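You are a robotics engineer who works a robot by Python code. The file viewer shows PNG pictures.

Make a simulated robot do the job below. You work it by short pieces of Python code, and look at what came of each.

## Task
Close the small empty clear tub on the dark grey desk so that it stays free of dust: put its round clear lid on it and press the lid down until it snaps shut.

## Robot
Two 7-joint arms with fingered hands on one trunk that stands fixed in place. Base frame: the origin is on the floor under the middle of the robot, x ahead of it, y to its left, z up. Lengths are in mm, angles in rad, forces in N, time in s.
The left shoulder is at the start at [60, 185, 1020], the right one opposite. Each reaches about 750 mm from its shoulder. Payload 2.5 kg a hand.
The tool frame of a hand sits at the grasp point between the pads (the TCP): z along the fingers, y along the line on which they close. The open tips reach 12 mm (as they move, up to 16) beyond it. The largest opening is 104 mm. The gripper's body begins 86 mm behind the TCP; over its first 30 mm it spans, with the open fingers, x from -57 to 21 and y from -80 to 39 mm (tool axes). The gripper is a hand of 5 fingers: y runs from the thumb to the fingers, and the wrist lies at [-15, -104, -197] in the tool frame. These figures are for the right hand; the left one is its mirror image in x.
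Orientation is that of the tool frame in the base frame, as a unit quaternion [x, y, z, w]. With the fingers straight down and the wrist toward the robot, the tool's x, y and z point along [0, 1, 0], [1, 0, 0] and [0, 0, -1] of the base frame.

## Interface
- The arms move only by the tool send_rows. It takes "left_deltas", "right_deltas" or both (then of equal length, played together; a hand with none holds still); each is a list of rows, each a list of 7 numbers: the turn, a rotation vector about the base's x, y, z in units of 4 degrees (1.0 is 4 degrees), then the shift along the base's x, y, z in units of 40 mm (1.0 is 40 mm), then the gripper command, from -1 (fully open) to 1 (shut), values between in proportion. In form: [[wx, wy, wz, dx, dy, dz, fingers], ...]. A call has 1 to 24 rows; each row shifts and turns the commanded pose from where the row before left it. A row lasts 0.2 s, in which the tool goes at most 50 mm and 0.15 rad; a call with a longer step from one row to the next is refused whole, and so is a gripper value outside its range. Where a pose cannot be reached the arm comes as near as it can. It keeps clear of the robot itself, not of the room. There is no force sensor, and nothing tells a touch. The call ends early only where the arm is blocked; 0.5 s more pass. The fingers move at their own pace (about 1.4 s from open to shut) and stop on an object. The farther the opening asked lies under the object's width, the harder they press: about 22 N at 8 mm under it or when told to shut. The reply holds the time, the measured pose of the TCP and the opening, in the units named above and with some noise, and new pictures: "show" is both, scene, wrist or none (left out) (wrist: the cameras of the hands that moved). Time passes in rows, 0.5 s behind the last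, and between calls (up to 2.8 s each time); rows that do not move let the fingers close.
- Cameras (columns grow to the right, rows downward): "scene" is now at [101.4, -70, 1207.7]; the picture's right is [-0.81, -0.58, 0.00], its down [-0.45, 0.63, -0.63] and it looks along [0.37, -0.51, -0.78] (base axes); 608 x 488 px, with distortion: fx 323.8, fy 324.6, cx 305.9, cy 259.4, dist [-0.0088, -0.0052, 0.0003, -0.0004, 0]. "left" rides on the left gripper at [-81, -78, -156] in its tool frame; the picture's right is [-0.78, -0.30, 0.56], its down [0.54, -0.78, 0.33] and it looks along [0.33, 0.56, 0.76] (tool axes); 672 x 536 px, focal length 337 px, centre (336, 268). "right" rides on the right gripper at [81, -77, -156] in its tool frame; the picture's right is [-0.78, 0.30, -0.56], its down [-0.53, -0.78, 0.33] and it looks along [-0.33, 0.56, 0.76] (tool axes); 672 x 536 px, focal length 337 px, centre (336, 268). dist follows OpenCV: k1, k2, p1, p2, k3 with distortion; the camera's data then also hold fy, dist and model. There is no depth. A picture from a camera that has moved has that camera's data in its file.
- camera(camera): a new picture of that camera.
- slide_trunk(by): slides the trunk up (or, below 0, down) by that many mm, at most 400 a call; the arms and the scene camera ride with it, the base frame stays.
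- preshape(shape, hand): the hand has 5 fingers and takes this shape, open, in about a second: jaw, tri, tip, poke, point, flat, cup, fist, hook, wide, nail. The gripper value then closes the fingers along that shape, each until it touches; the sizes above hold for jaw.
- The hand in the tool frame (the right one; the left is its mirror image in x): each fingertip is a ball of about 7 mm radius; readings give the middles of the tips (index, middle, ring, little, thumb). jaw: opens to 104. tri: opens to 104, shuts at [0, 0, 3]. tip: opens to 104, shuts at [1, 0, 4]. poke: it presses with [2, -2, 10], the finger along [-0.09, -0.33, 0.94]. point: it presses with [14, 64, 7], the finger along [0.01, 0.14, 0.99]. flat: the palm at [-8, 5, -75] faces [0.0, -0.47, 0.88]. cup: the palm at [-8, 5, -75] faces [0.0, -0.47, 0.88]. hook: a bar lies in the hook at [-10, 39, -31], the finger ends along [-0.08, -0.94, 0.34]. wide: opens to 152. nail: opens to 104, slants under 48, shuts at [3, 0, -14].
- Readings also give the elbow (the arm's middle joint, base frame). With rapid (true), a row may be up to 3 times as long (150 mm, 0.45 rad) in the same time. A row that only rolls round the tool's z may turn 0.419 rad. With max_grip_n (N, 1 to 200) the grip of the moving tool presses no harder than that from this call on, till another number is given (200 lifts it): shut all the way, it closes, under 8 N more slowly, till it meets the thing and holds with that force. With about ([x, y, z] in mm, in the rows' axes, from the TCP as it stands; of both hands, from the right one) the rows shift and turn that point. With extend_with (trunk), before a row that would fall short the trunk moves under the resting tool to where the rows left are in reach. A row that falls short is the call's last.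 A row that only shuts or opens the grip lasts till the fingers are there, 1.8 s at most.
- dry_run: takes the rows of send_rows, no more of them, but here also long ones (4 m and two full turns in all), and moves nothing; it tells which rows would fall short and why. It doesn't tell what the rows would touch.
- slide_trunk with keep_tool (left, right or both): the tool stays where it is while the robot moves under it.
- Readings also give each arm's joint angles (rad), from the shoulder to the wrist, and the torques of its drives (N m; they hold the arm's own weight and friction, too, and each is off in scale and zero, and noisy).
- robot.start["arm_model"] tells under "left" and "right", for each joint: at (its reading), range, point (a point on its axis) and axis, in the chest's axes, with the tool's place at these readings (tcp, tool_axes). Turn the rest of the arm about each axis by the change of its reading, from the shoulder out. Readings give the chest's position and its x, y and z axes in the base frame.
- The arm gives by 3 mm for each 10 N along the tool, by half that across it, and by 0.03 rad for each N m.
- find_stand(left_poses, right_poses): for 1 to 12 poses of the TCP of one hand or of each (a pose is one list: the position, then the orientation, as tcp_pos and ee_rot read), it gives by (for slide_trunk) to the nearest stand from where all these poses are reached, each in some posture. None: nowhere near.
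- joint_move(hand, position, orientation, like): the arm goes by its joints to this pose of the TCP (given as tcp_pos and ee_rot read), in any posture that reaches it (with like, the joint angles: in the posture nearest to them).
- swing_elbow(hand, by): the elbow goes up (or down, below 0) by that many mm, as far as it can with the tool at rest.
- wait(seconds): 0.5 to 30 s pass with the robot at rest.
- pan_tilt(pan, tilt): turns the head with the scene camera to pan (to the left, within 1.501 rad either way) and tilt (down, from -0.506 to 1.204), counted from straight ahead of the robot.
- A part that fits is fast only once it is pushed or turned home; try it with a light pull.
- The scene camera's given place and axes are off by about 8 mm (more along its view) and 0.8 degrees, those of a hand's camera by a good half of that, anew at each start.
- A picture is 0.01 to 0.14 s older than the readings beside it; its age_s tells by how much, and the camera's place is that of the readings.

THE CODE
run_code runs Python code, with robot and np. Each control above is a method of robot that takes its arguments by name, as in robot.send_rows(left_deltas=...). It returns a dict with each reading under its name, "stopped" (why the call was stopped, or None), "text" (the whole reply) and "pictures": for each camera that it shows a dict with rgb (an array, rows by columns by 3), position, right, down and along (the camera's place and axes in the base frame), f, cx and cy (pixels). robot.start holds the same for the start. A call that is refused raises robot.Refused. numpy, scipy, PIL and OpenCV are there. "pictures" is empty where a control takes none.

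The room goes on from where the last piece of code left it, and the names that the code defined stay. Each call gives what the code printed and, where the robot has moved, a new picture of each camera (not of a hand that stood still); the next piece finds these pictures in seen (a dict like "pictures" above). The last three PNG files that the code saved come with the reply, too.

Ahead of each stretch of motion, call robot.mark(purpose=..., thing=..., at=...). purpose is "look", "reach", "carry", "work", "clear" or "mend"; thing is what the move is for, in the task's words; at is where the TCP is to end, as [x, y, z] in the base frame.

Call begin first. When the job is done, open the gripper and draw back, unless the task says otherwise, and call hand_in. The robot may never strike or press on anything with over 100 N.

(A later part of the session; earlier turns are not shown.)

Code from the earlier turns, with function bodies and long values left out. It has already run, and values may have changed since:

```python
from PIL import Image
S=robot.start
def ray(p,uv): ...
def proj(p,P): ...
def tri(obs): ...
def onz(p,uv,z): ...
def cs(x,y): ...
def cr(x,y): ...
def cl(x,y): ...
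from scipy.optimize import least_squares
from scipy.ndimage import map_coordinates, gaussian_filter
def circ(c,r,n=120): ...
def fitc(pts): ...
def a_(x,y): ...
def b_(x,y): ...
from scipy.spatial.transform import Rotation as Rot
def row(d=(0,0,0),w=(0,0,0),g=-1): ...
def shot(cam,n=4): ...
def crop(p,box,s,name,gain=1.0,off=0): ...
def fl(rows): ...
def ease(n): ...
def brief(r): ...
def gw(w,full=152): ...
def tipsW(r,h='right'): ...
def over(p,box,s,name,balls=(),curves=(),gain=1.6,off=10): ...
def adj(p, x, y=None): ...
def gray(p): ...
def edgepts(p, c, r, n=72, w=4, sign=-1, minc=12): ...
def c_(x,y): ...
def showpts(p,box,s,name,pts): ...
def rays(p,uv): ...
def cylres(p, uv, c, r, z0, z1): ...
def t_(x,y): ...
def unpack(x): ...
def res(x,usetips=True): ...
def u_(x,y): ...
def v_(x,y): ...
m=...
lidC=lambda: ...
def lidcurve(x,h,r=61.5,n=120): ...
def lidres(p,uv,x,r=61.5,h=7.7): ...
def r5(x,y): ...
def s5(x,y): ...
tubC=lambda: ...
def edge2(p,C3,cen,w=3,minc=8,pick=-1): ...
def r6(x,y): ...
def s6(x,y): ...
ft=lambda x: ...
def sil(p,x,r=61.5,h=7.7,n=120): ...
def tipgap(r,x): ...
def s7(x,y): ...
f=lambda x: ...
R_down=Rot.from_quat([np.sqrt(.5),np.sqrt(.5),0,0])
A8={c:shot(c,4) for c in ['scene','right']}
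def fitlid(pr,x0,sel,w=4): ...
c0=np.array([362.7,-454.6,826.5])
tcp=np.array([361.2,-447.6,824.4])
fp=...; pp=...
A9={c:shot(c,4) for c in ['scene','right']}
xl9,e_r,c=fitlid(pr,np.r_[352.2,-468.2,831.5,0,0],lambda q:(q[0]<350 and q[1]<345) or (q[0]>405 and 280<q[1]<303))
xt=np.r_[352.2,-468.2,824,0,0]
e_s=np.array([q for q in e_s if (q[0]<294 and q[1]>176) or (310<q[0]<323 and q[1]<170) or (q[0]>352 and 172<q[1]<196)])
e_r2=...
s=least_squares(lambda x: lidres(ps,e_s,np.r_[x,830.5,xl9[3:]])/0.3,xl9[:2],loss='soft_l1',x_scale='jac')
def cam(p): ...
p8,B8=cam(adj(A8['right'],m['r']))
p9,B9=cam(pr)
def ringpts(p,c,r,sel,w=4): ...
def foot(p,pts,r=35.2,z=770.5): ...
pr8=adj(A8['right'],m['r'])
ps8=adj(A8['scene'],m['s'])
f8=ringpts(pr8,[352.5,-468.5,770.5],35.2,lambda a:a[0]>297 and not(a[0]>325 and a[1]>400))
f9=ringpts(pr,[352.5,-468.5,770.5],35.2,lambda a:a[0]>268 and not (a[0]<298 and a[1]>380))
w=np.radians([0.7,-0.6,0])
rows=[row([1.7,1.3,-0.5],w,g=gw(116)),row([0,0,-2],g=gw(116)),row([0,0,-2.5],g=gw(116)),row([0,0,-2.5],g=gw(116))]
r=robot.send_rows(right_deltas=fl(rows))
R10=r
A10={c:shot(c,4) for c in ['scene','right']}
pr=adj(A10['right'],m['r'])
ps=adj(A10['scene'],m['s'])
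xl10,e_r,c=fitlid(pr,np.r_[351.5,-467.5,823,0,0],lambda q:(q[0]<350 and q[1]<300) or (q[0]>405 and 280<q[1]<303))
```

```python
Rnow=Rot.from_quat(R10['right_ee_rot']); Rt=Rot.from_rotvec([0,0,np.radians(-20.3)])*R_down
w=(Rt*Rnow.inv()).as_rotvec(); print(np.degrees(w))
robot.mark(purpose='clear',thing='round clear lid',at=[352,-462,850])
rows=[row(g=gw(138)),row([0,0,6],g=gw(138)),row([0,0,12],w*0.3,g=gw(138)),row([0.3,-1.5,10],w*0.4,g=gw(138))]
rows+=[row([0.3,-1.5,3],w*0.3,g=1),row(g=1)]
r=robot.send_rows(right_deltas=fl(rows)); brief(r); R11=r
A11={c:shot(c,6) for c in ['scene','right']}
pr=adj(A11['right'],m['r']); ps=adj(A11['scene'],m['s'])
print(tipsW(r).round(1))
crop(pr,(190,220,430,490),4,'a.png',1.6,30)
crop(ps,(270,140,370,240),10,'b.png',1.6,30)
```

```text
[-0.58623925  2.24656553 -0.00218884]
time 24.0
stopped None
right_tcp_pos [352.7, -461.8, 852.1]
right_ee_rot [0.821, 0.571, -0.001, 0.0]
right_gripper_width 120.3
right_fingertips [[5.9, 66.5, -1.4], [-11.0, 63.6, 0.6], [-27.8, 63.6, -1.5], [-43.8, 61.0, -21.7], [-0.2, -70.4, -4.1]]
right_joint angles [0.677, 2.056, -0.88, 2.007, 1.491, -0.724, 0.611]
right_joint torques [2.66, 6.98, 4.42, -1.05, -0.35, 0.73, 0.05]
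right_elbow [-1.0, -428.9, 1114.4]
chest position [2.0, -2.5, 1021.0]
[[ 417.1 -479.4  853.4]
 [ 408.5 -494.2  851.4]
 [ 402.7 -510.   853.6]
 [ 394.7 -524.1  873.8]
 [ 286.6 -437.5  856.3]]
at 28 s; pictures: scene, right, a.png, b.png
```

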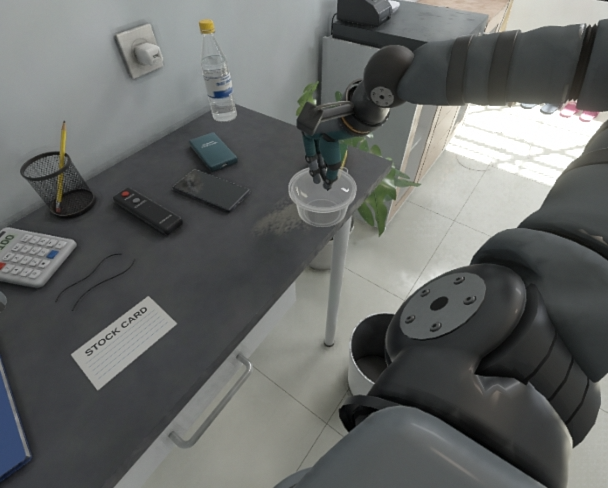

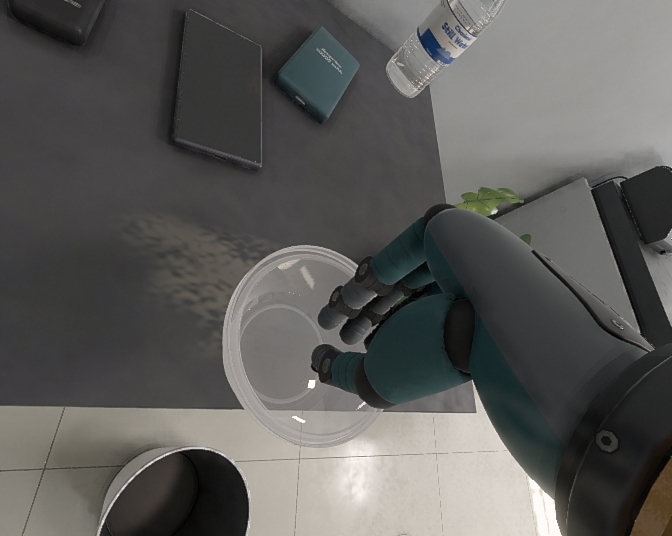

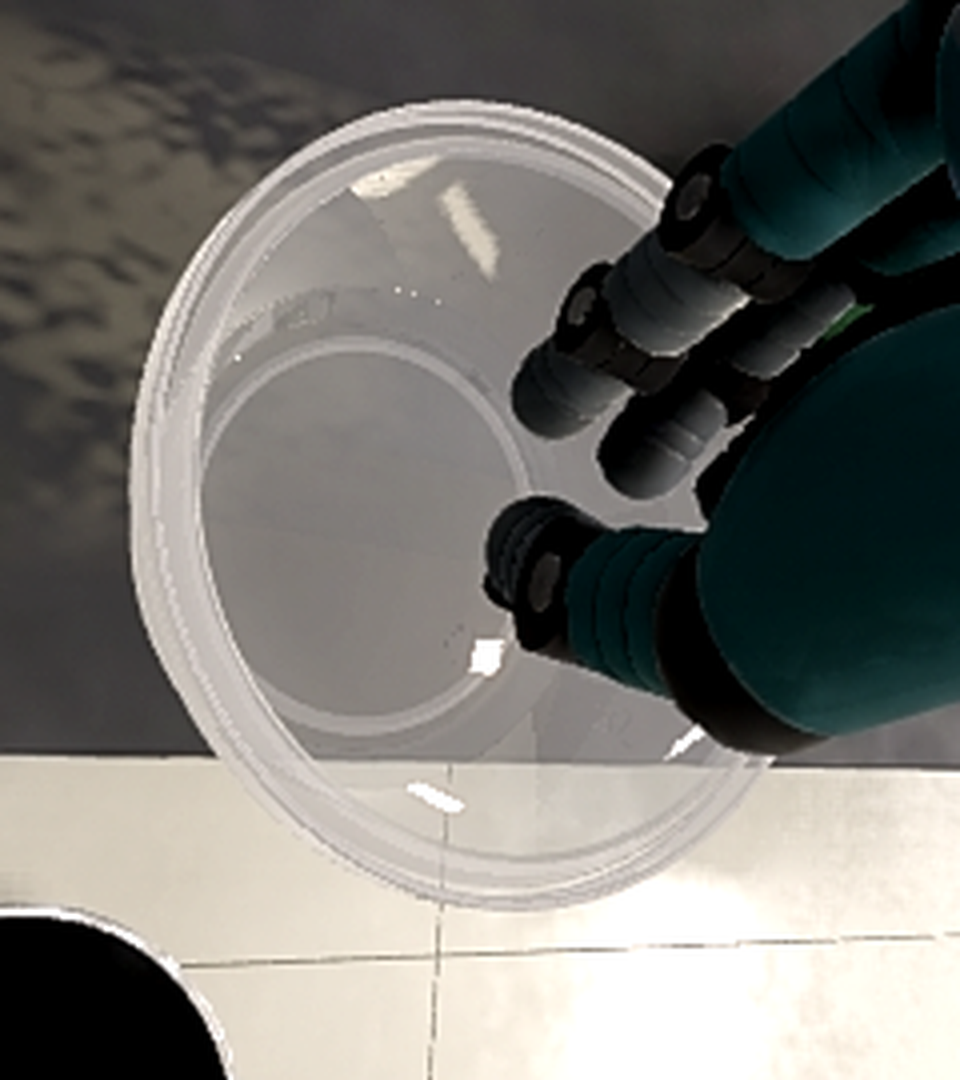

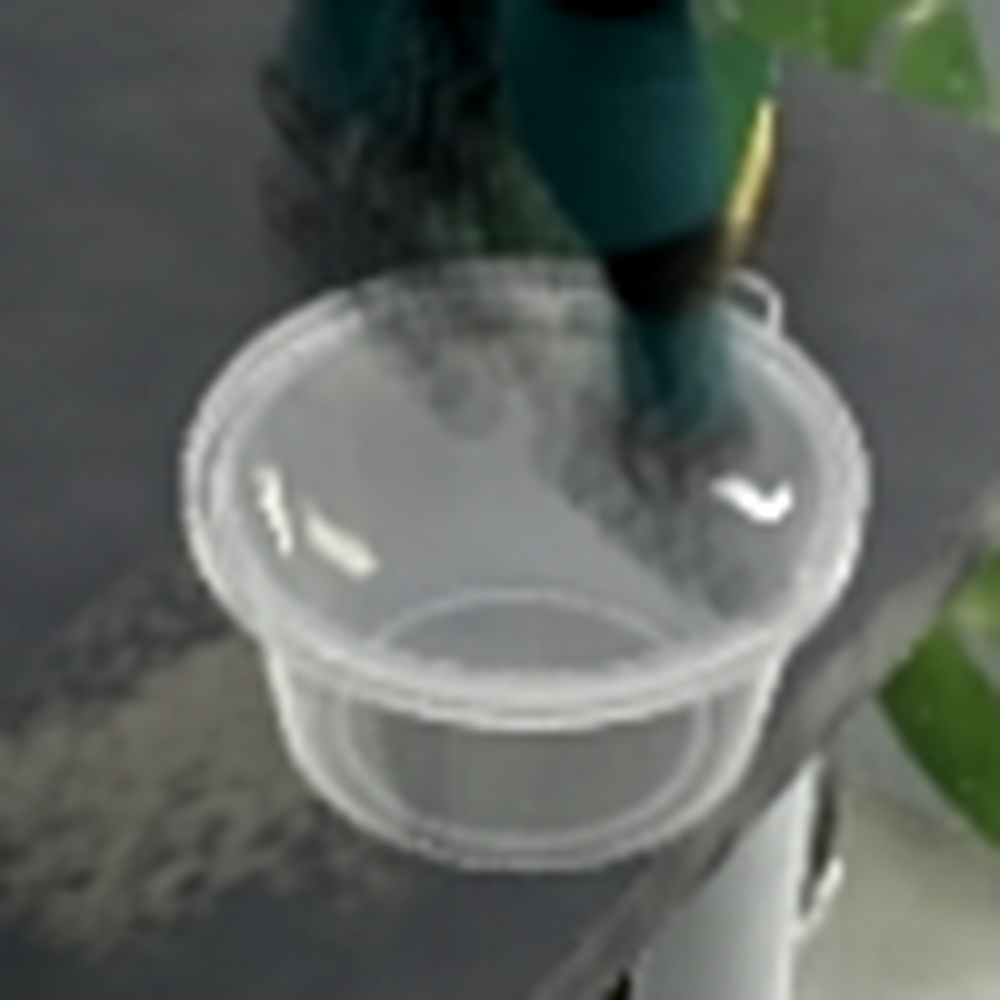

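```python
A11={c:shot(c,6) for c in ['scene','right']}
def measure(A,x0=np.r_[352.5,-467.7,823,0,0],selr=None,sels=None,tag='a'):
    pr=adj(A['right'],m['r']); ps=adj(A['scene'],m['s'])
    er=edge2(pr,sil(pr,x0,n=200),x0[:3],w=3,minc=6); er=np.array([q for q in er if selr(q)])
    es=edge2(ps,sil(ps,x0,n=200),x0[:3],w=1.8,minc=5); es=np.array([q for q in es if sels(q)])
    s=least_squares(lambda x: lidres(pr,er,x)/0.3,x0,loss='soft_l1',x_scale='jac'); print('lid hand',s.x[:3].round(2),np.degrees(s.x[3:]).round(2),round(s.cost,1),len(er))
    s2=least_squares(lambda x: lidres(ps,es,np.r_[x,0,0])/0.3,x0[:3],loss='soft_l1',x_scale='jac'); print('lid scene',s2.x.round(2),round(s2.cost,1),len(es))
    s3=least_squares(lambda x: lidres(ps,es,np.r_[x[0],-466.9,x[1],0,0])/0.3,x0[[0,2]],loss='soft_l1',x_scale='jac'); print('lid scene x,z at fixed y',s3.x.round(2),round(s3.cost,1))
    print('foot scene',foot(ps,ringpts(ps,[352.5,-467,770.5],35.2,lambda a:a[1]>217 and a[0]<338 or a[1]<202,2)))
    return pr,ps,er,es,s.x
sels=lambda q:(q[0]<294 and 178<q[1]<199) or (q[0]<305 and q[1]<178) or (303<q[0]<342 and q[1]>205) or (q[0]>350 and 175<q[1]<200)
pr,ps,er,es,xl11=measure(A11,selr=lambda q:(q[1]<300 and q[0]<352) or (q[1]>415 and q[0]>270),sels=sels)
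print('foot hand',foot(pr,ringpts(pr,[352.5,-468.5,770.5],35.2,lambda a:a[0]>250 and (a[0]<305 or a[1]<325))))
tr_=edge2(pr,sil(pr,np.r_[352.3,-468,824,0,0],58.1,2.8),[352.3,-468,824],w=2,minc=3)
showpts(pr,(200,225,420,460),4,'a.png',er); showpts(ps,(270,140,370,240),9,'b.png',es)
over(pr,(210,235,400,460),5,'c.png',curves=[lidcurve(xl11,0),lidcurve(xl11,7.7),lidcurve(np.r_[352.3,-468,824,0,0],2.8,58.1)],gain=1.6,off=30)
```

```text
lid hand [ 346.17 -464.24  838.18] [3.28 4.06] 1.7 50
lid scene [ 353.97 -467.34  823.09] 31.3 117
lid scene x,z at fixed y [353.7  823.51] 33.4
foot scene (array([ 352.6, -466.9]), np.float64(2.1), 52)
foot hand (array([ 352.4, -469.9]), np.float64(0.9), 43)
at 28 s; pictures: a.png, b.png, c.png
```

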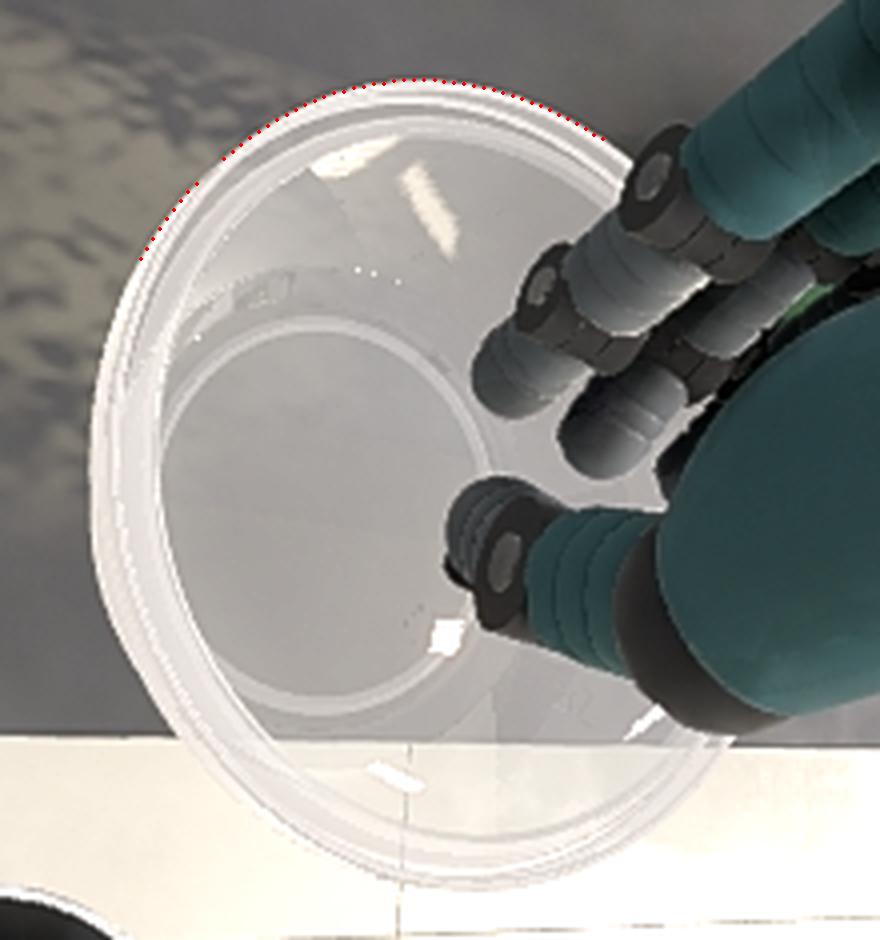

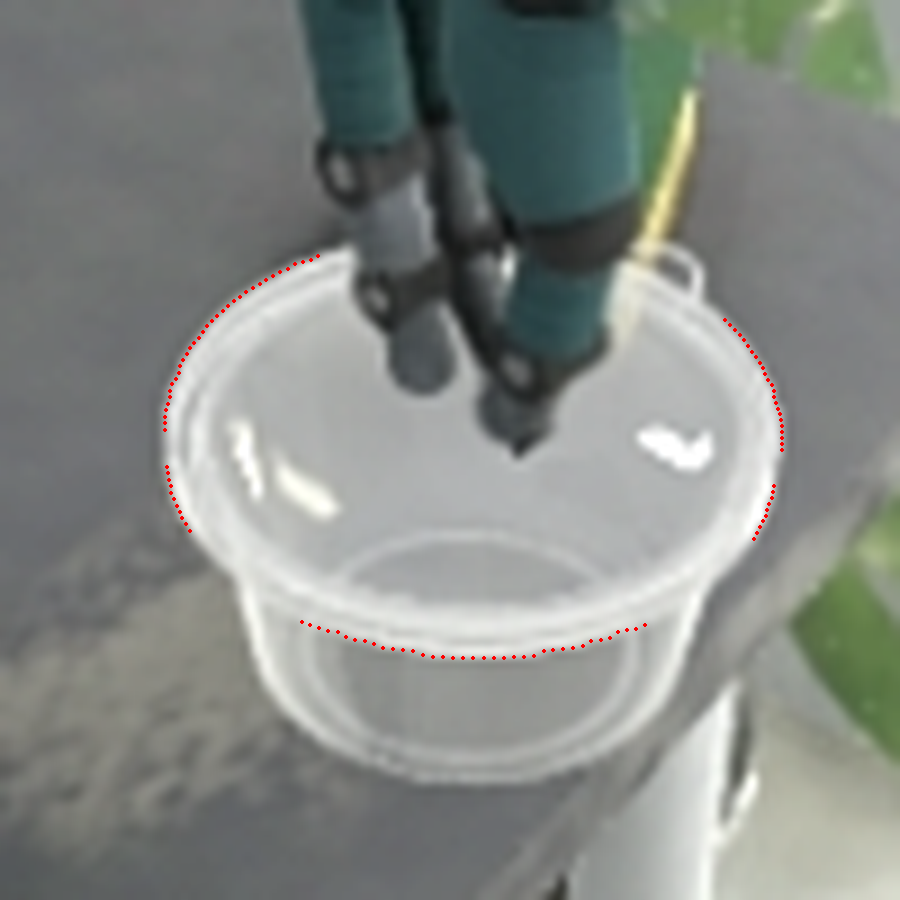

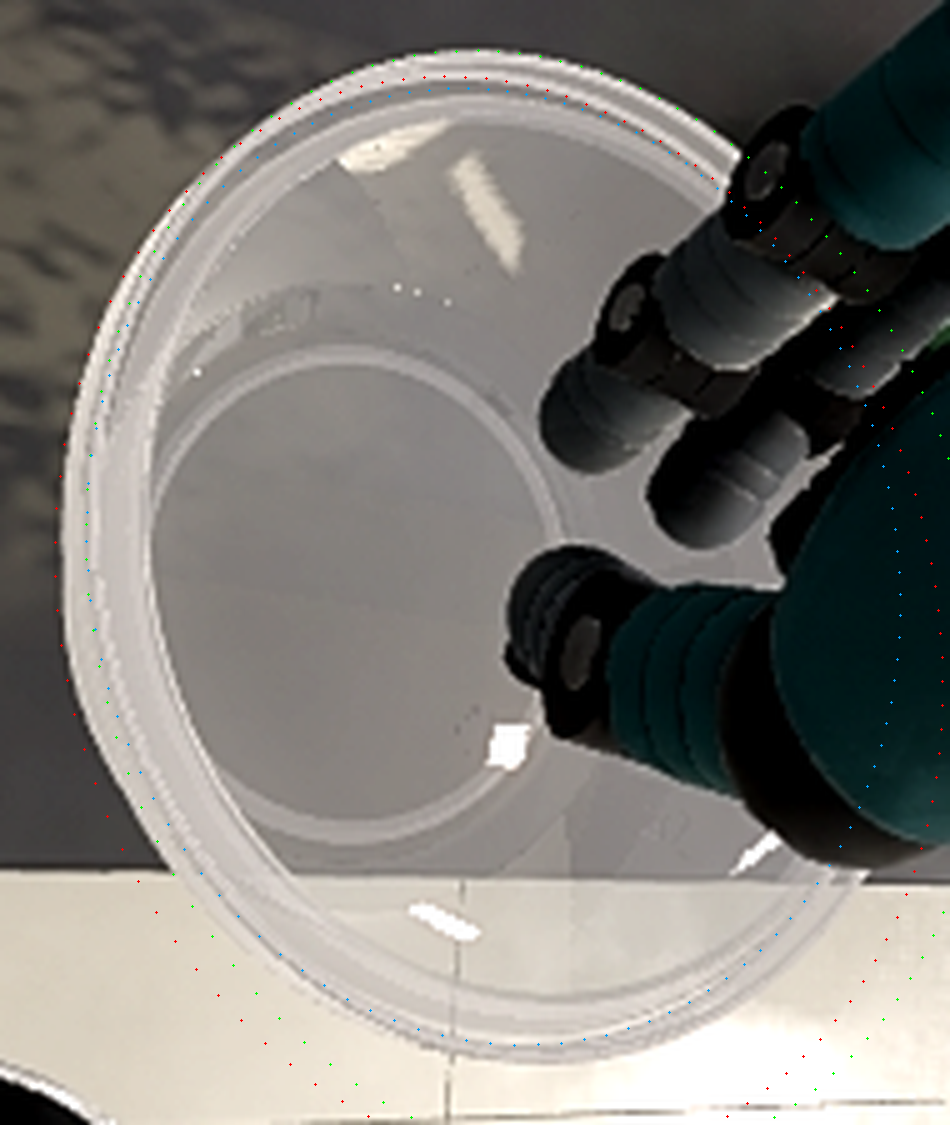

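```python
robot.mark(purpose='work',thing='round clear lid',at=[352.7,-464,833])
rows=[row([0,-0.7,-5],g=1),row([0,-0.3,-4],g=1),row([0,0,-3],g=1),row([0,0,-3],g=1),row([0,0,-2.5],g=1),row([0,0,-2],g=1)]
r=robot.send_rows(right_deltas=fl(rows)); brief(r); R12=r
A12={c:shot(c,4) for c in ['scene','right']}
print(tipsW(r).round(1))
def mscene(A,sel=None):
    ps=adj(A['scene'],m['s']); x0=np.r_[353.5,-467.2,822.5,0,0]
    es=edge2(ps,sil(ps,x0,n=200),x0[:3],w=1.8,minc=5); es=np.array([q for q in es if (sel or sels)(q)])
    s2=least_squares(lambda x: lidres(ps,es,np.r_[x,0,0])/0.3,x0[:3],loss='soft_l1',x_scale='jac')
    s3=least_squares(lambda x: lidres(ps,es,np.r_[x[0],-466.9,x[1],0,0])/0.3,x0[[0,2]],loss='soft_l1',x_scale='jac')
    print('lid',s2.x.round(2),'| x,z at fixed y',s3.x.round(2),round(s3.cost,1),len(es),'| foot',foot(ps,ringpts(ps,[352.5,-467,770.5],35.2,lambda a:a[1]>217 and a[0]<338,2)))
mscene(A11); mscene(A12)
crop(A12['right'],(200,200,440,490),4,'a.png',1.6,30)
crop(A12['scene'],(270,140,370,240),10,'b.png',1.6,30)
```

```text
time 29.5
stopped None
right_tcp_pos [355.0, -461.9, 843.7]
right_ee_rot [0.82, 0.572, 0.005, 0.006]
right_gripper_width 0.0
right_fingertips [[5.6, -0.6, 1.5], [-12.2, 1.2, 1.1], [-26.6, 3.8, -0.2], [-43.5, 54.5, -18.1], [-2.3, -0.7, 0.1]]
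right_joint angles [0.667, 2.035, -0.909, 1.998, 1.442, -0.679, 0.639]
right_joint torques [-2.91, 2.85, -1.24, -0.41, -0.16, -0.99, -0.26]
right_elbow [3.6, -432.0, 1112.7]
chest position [0.8, 0.4, 1020.3]
[[ 356.4 -456.4  842.2]
 [ 351.9 -473.8  842.6]
 [ 349.4 -488.2  843.9]
 [ 390.8 -521.5  862.6]
 [ 353.6 -463.8  843.6]]
lid [ 354.   -467.38  823.06] | x,z at fixed y [353.69 823.52] 32.6 117 | foot (array([ 352.7, -467.1]), np.float64(1.2), 31)
lid [ 356.29 -469.84  823.18] | x,z at fixed y [354.44 825.5 ] 61.3 85 | foot (array([ 350.3, -468.5]), np.float64(1.7), 29)
at 30 s; pictures: scene, right, a.png, b.png
```

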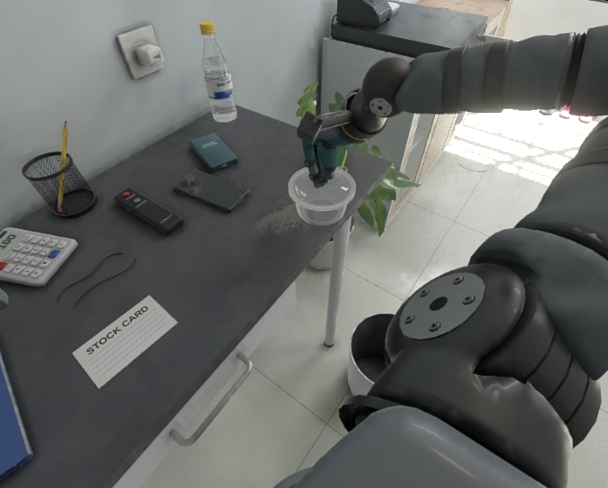

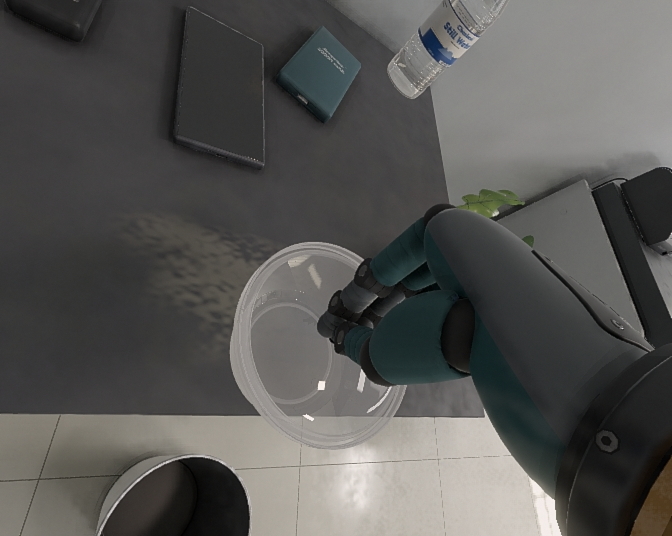

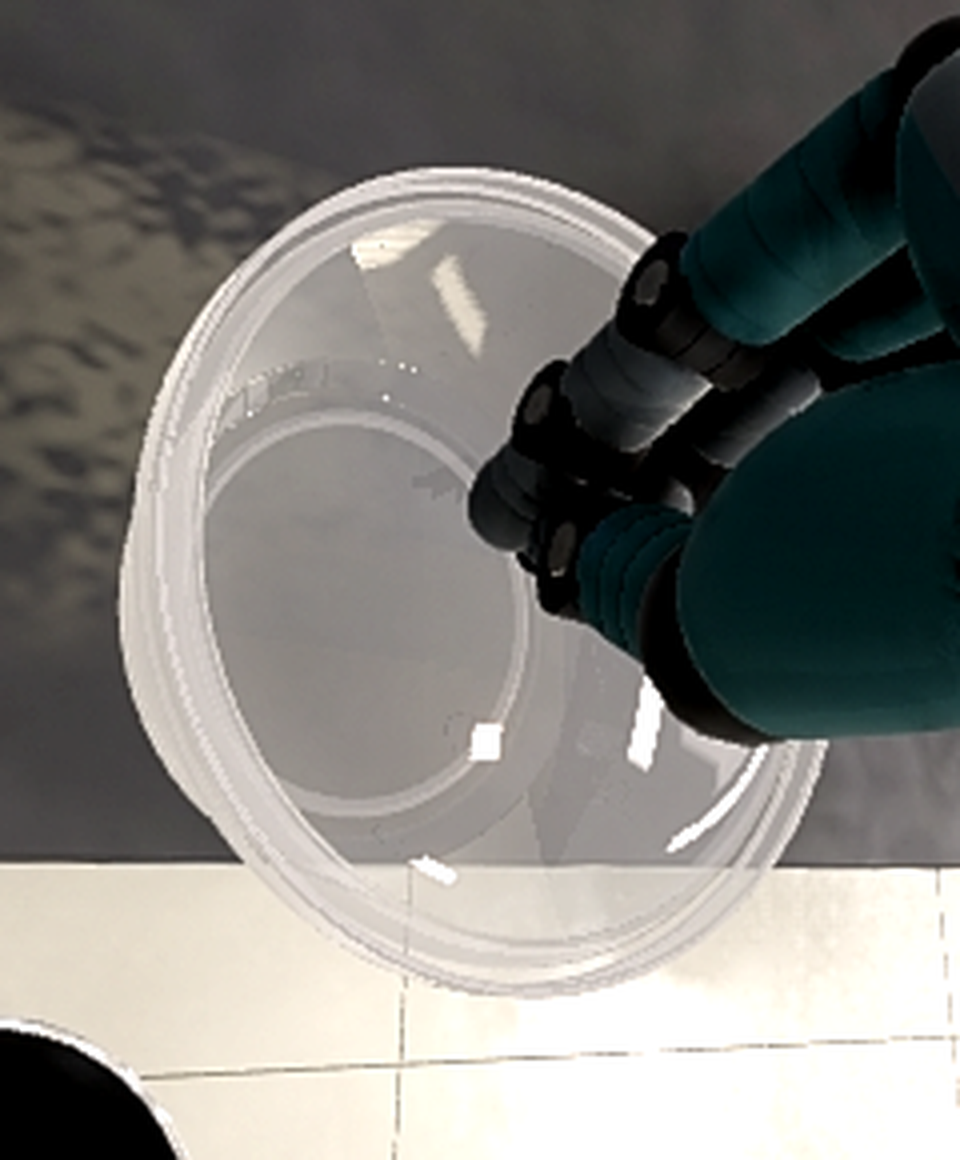

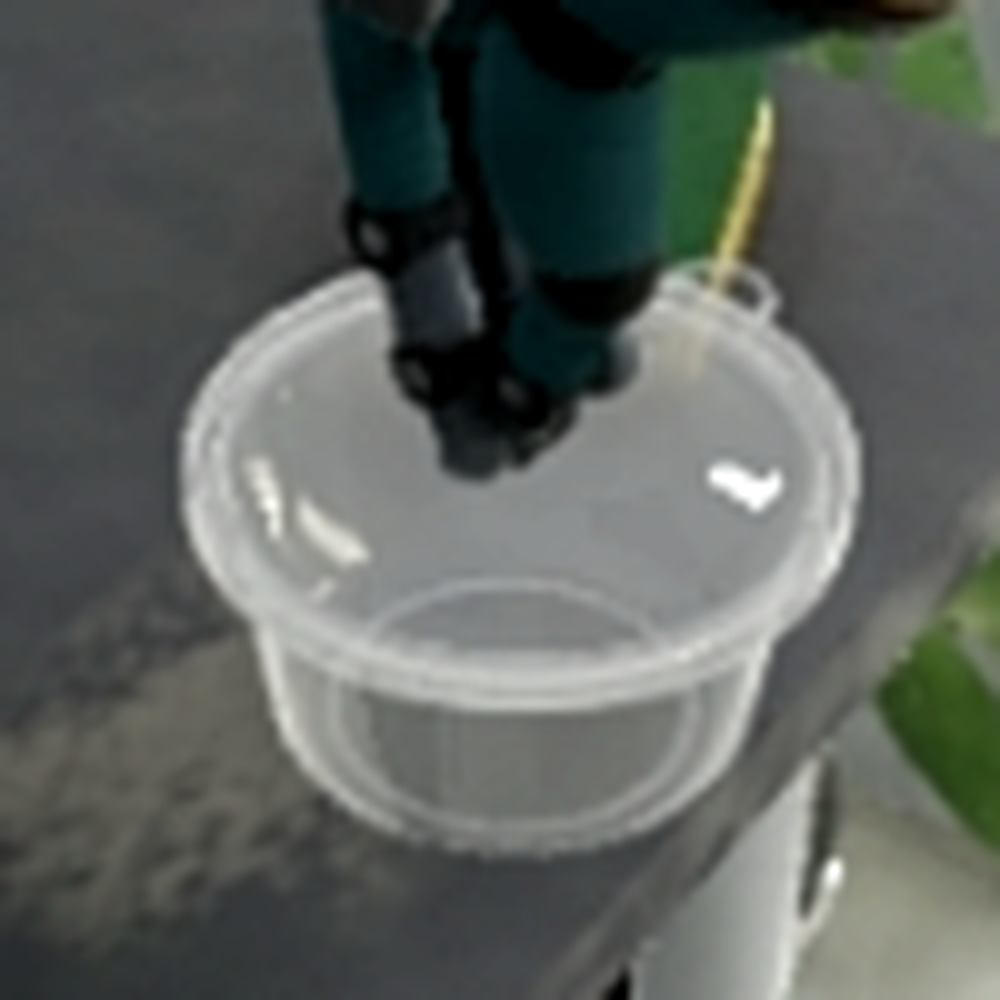

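```python
AM=S['arm_model']['right']
def jac(r):
    q=np.array(r['right_joint angles']); dq=q-np.array(AM['at']); Rm=np.eye(3); t=np.zeros(3); pts=[];axs=[]
    for i in range(7):
        p=Rm@np.array(AM['point'][i])+t; a=Rm@np.array(AM['axis'][i]); pts.append(p); axs.append(a)
        Ri=Rot.from_rotvec(a*dq[i]).as_matrix(); Rm=Ri@Rm; t=Ri@(t-p)+p
    tcp=Rm@np.array(AM['tcp'])+t
    return np.array([np.cross(a,tcp-p)/1000 for p,a in zip(pts,axs)])
def force(r,r0):
    dt=np.array(r['right_joint torques'])-np.array(r0['right_joint torques']); return np.linalg.lstsq(jac(r),dt,rcond=None)[0].round(1)
print('force by hand',force(R12,R11))
def fitall(A,c0,tag):
    ps=adj(A['scene'],m['s']); pr=adj(A['right'],m['r']); out={}
    c=np.array(c0,float)
    for it in range(3):
        fp=ringpts(ps,[*c,770.5],35.2,lambda a:a[1]>215 or a[1]<203,2.2); c=least_squares(lambda cc:cylres(ps,fp,cc,35.2,770.5,770.5),c,loss='soft_l1',f_scale=0.3).x
    x=np.r_[c,823,0,0]
    for it in range(3):
        es=edge2(ps,sil(ps,x,n=200),x[:3],w=1.6,minc=5); es=np.array([q for q in es if (q[0]<294 and 178<q[1]<198) or (q[0]<304 and q[1]<178) or (303<q[0]<341 and q[1]>204) or (q[0]>350 and 175<q[1]<199)])
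        s=least_squares(lambda y: lidres(ps,es,np.r_[c[0]+y[0]*0.82,c[1]+y[0]*0.57,y[1],0,0])/0.3,[0,823],loss='soft_l1'); x=np.r_[c+s.x[0]*np.array([.82,.57]),s.x[1],0,0]
    print(tag,'scene: foot',c.round(1),'lid sideways, z',s.x.round(2),round(s.cost,1),len(es))
    c=np.array(c0,float)
    for it in range(3):
        fp=ringpts(pr,[*c,770.5],35.2,lambda a:a[0]>256 and (a[0]<305 or (a[1]<315 and a[0]<315)),4); c=least_squares(lambda cc:cylres(pr,fp,cc,35.2,770.5,770.5),c,loss='soft_l1',f_scale=0.3).x
    print(tag,'hand: foot',c.round(1),len(fp))
    return pr,ps,c
fitall(A11,[352.6,-467],'before'); pr,ps,c=fitall(A12,[354,-466],'pressed')
crop(A11['right'],(215,235,365,335),8,'a.png',2.2,70)
crop(A12['right'],(220,232,370,332),8,'b.png',2.2,70)
im=Image.new('RGB',(1200,1120))
for i,A in enumerate([A11,A12]):
    a=np.clip((A['right']['rgb'].astype(float)-110)*2.0,0,255).astype(np.uint8)
    im.paste(Image.fromarray(a).crop((250,385,400,455)).resize((1200,560),Image.LANCZOS),(0,560*i))
im.save('c.png')
```

```text
force by hand [  3.7  -3.  -20. ]
before scene: foot [ 352.6 -466.9] lid sideways, z [  0.88 824.07] 44.3 113
before hand: foot [ 352.5 -470. ] 34
pressed scene: foot [ 355.4 -468.8] lid sideways, z [  0.09 824.51] 59.1 115
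pressed hand: foot [ 355.6 -472.4] 38
at 30 s; pictures: a.png, b.png, c.png
```

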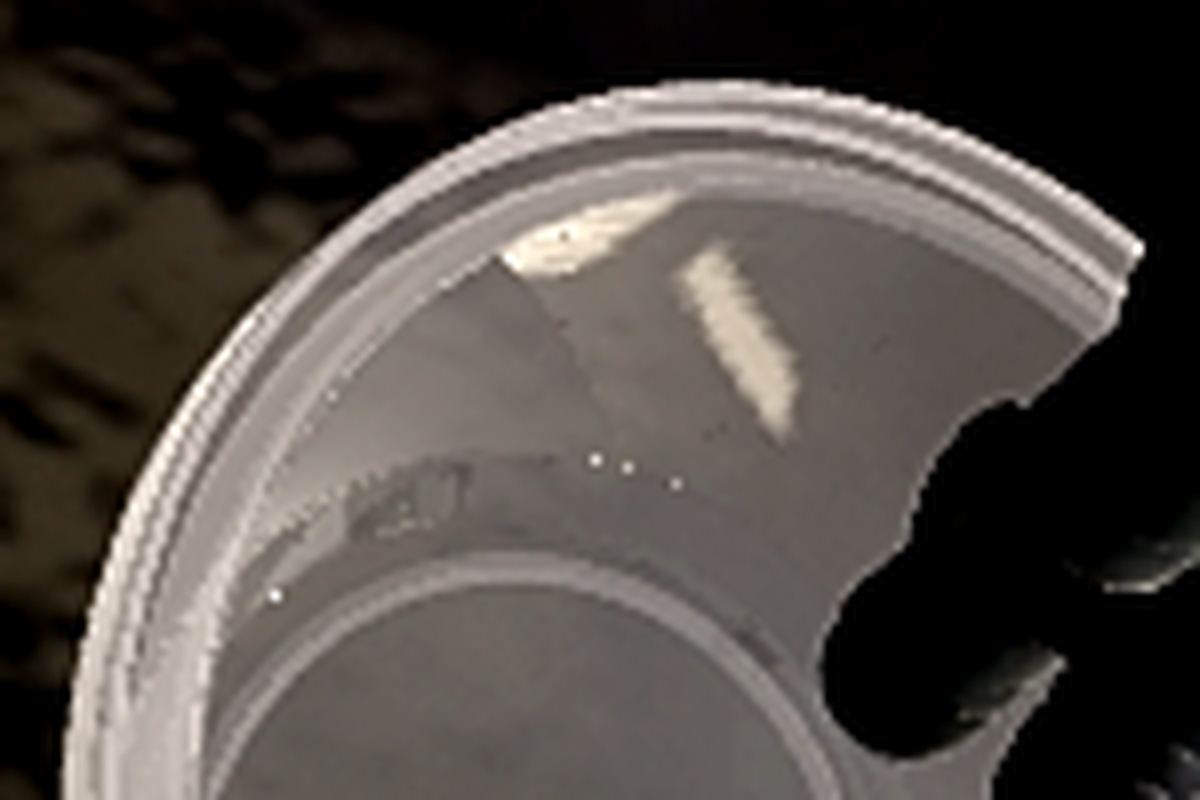

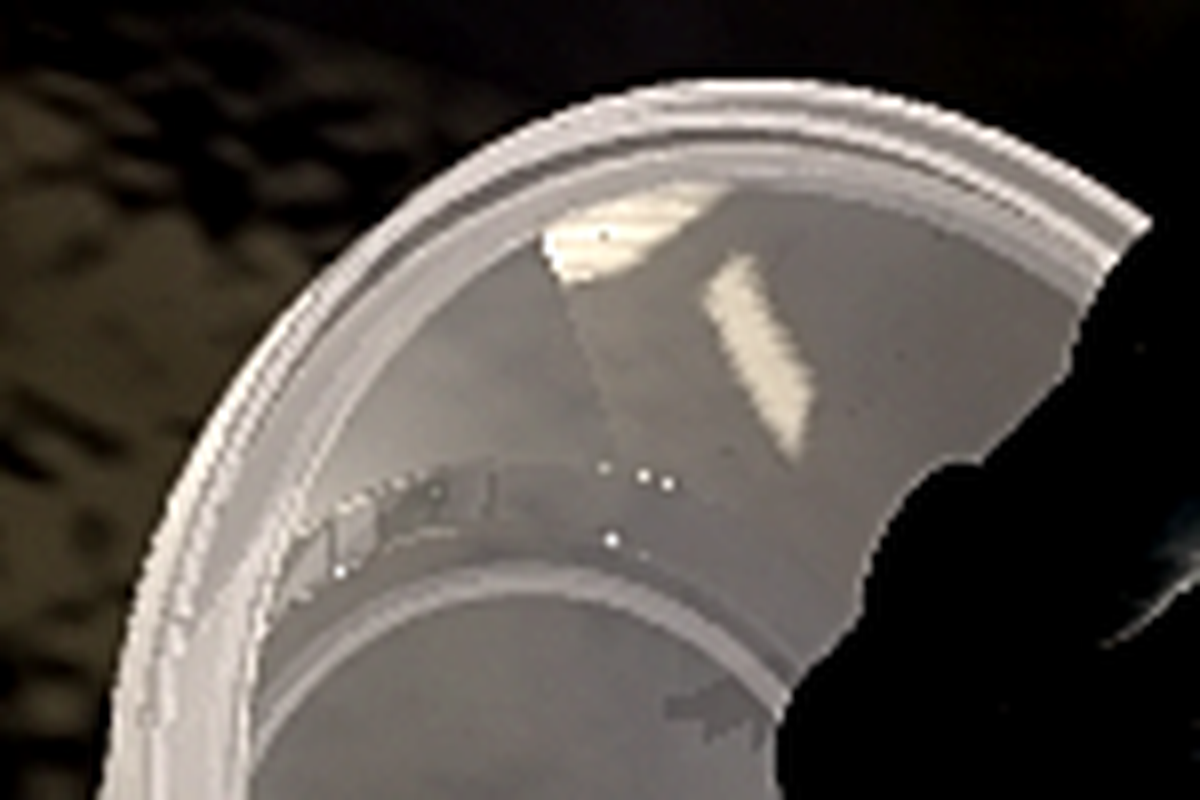

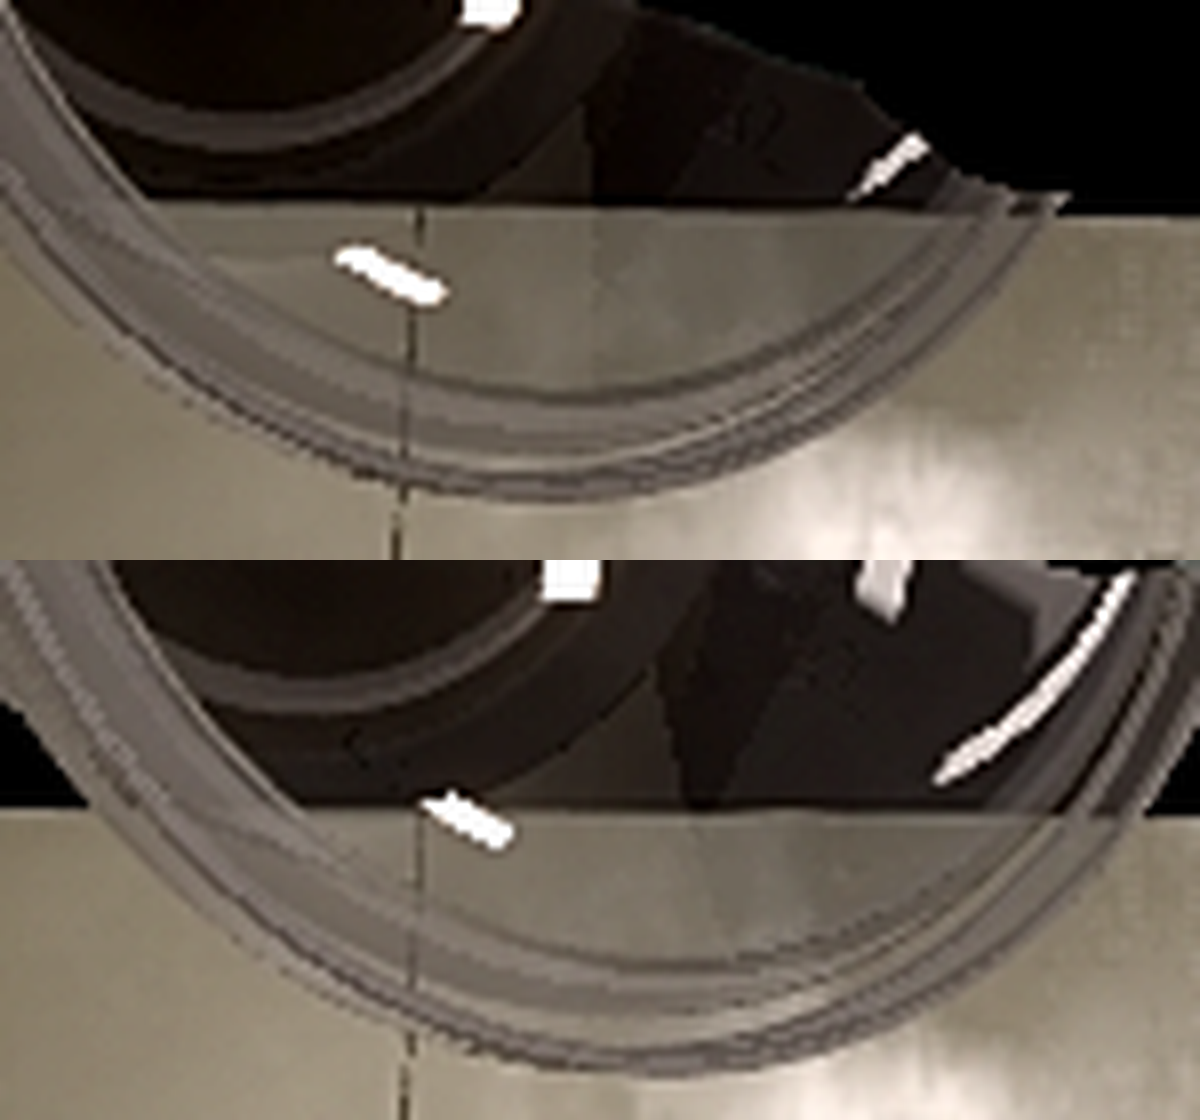

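```python
robot.mark(purpose='work',thing='round clear lid',at=[353,-464,826])
r=robot.send_rows(right_deltas=fl([row([0,0,-2.5],g=1)]*3)); brief(r); R13=r
A13={c:shot(c,4) for c in ['scene','right']}
print(tipsW(r).round(1)); print('force',force(R13,R11))
pr,ps,c=fitall(A13,[356,-469],'pressed more')
crop(A13['right'],(220,232,370,332),8,'a.png',2.2,70)
crop(A13['scene'],(270,140,370,240),10,'b.png',1.6,30)
```

```text
time 30.6
stopped None
right_tcp_pos [355.4, -461.5, 843.5]
right_ee_rot [0.821, 0.571, 0.008, 0.009]
right_gripper_width 0.0
right_fingertips [[4.2, -0.6, 1.8], [-12.2, 1.2, 1.1], [-27.1, 2.5, 0.4], [-41.8, 42.8, -13.5], [-2.3, -0.7, 0.1]]
right_joint angles [0.665, 2.03, -0.913, 1.997, 1.424, -0.668, 0.653]
right_joint torques [-5.98, 0.41, -5.34, 1.04, 0.14, -1.7, -0.35]
right_elbow [1.1, -430.6, 1110.8]
chest position [-0.2, 2.4, 1020.1]
[[ 356.3 -457.4  841.7]
 [ 352.3 -473.4  842.4]
 [ 348.3 -487.8  843.1]
 [ 380.7 -515.5  857.9]
 [ 353.9 -463.4  843.4]]
force [  3.5  -2.4 -30.8]
pressed more scene: foot [ 355.8 -468.8] lid sideways, z [ -0.01 824.43] 52.0 116
pressed more hand: foot [ 355.8 -472.4] 39
at 31 s; pictures: scene, a.png, b.png
```

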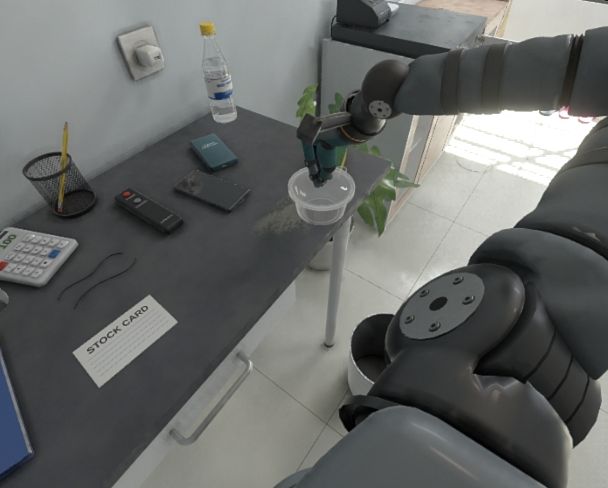

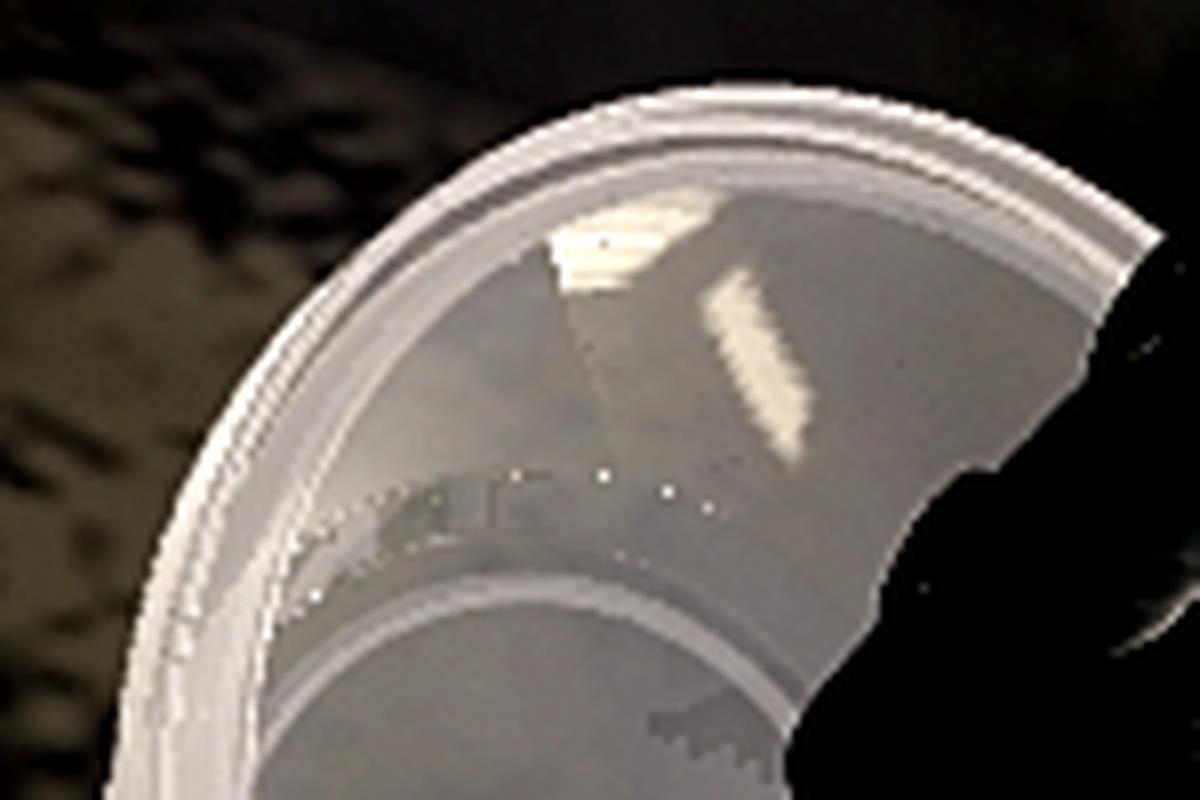

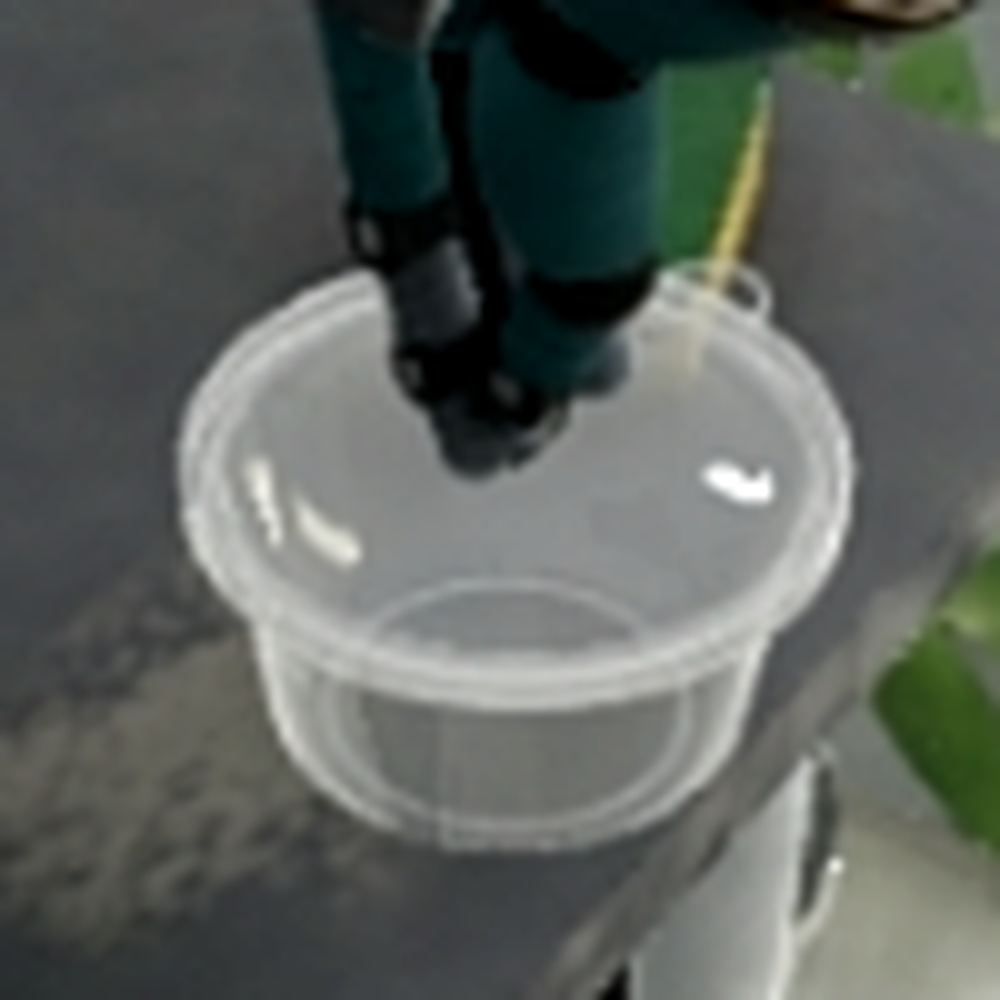

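```python
robot.mark(purpose='work',thing='round clear lid',at=[353,-464,820])
r=robot.send_rows(right_deltas=fl([row([0,0,-2],g=1)]*3)); brief(r); R14=r
A14={c:shot(c,4) for c in ['scene','right']}
print(tipsW(r).round(1)); print('force',force(R14,R11))
pr,ps,c=fitall(A14,[356,-469],'pressed most')
crop(A14['right'],(220,232,370,332),8,'a.png',2.2,70)
crop(A14['scene'],(270,140,370,240),10,'b.png',1.6,30)
for R in (R11,R12,R13,R14):
    C=np.array(R['chest axes']); print(C@(np.array(R['right_tcp_pos'])-R['chest position']))
```

```text
time 32.0
stopped stopped in row 3 (right hand): the arm was blocked; the commanded pose is now the measured one
right_tcp_pos [360.6, -465.8, 843.7]
right_ee_rot [0.82, 0.572, 0.011, 0.013]
right_gripper_width 0.0
right_fingertips [[4.2, -0.6, 1.8], [-11.9, 1.6, 3.7], [-27.1, 2.5, 0.4], [-43.1, 42.3, -11.7], [-3.6, 0.0, 0.1]]
right_joint angles [0.67, 2.035, -0.911, 1.997, 1.426, -0.665, 0.649]
right_joint torques [0.94, 6.04, 2.0, -0.17, -0.18, 0.08, 0.02]
right_elbow [1.1, -430.6, 1110.8]
chest position [2.0, -1.5, 1020.3]
[[ 361.5 -461.7  841.9]
 [ 358.1 -477.6  840. ]
 [ 353.6 -492.1  843.3]
 [ 385.  -520.7  856.7]
 [ 359.4 -469.2  843.6]]
force [-1.8  0.5 -5.2]
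pressed most scene: foot [ 354.3 -474.2] lid sideways, z [ -0.05 825.91] 119.1 39
pressed most hand: foot [ 356.3 -465.3] 18
[ 351.15603 -459.67158 -166.94265]
[ 354.23116 -462.3002  -176.53698]
[ 355.53384 -463.45778 -177.80145]
[ 358.95975 -464.63608 -174.98591]
at 32 s; pictures: scene, right, left, a.png, b.png
```

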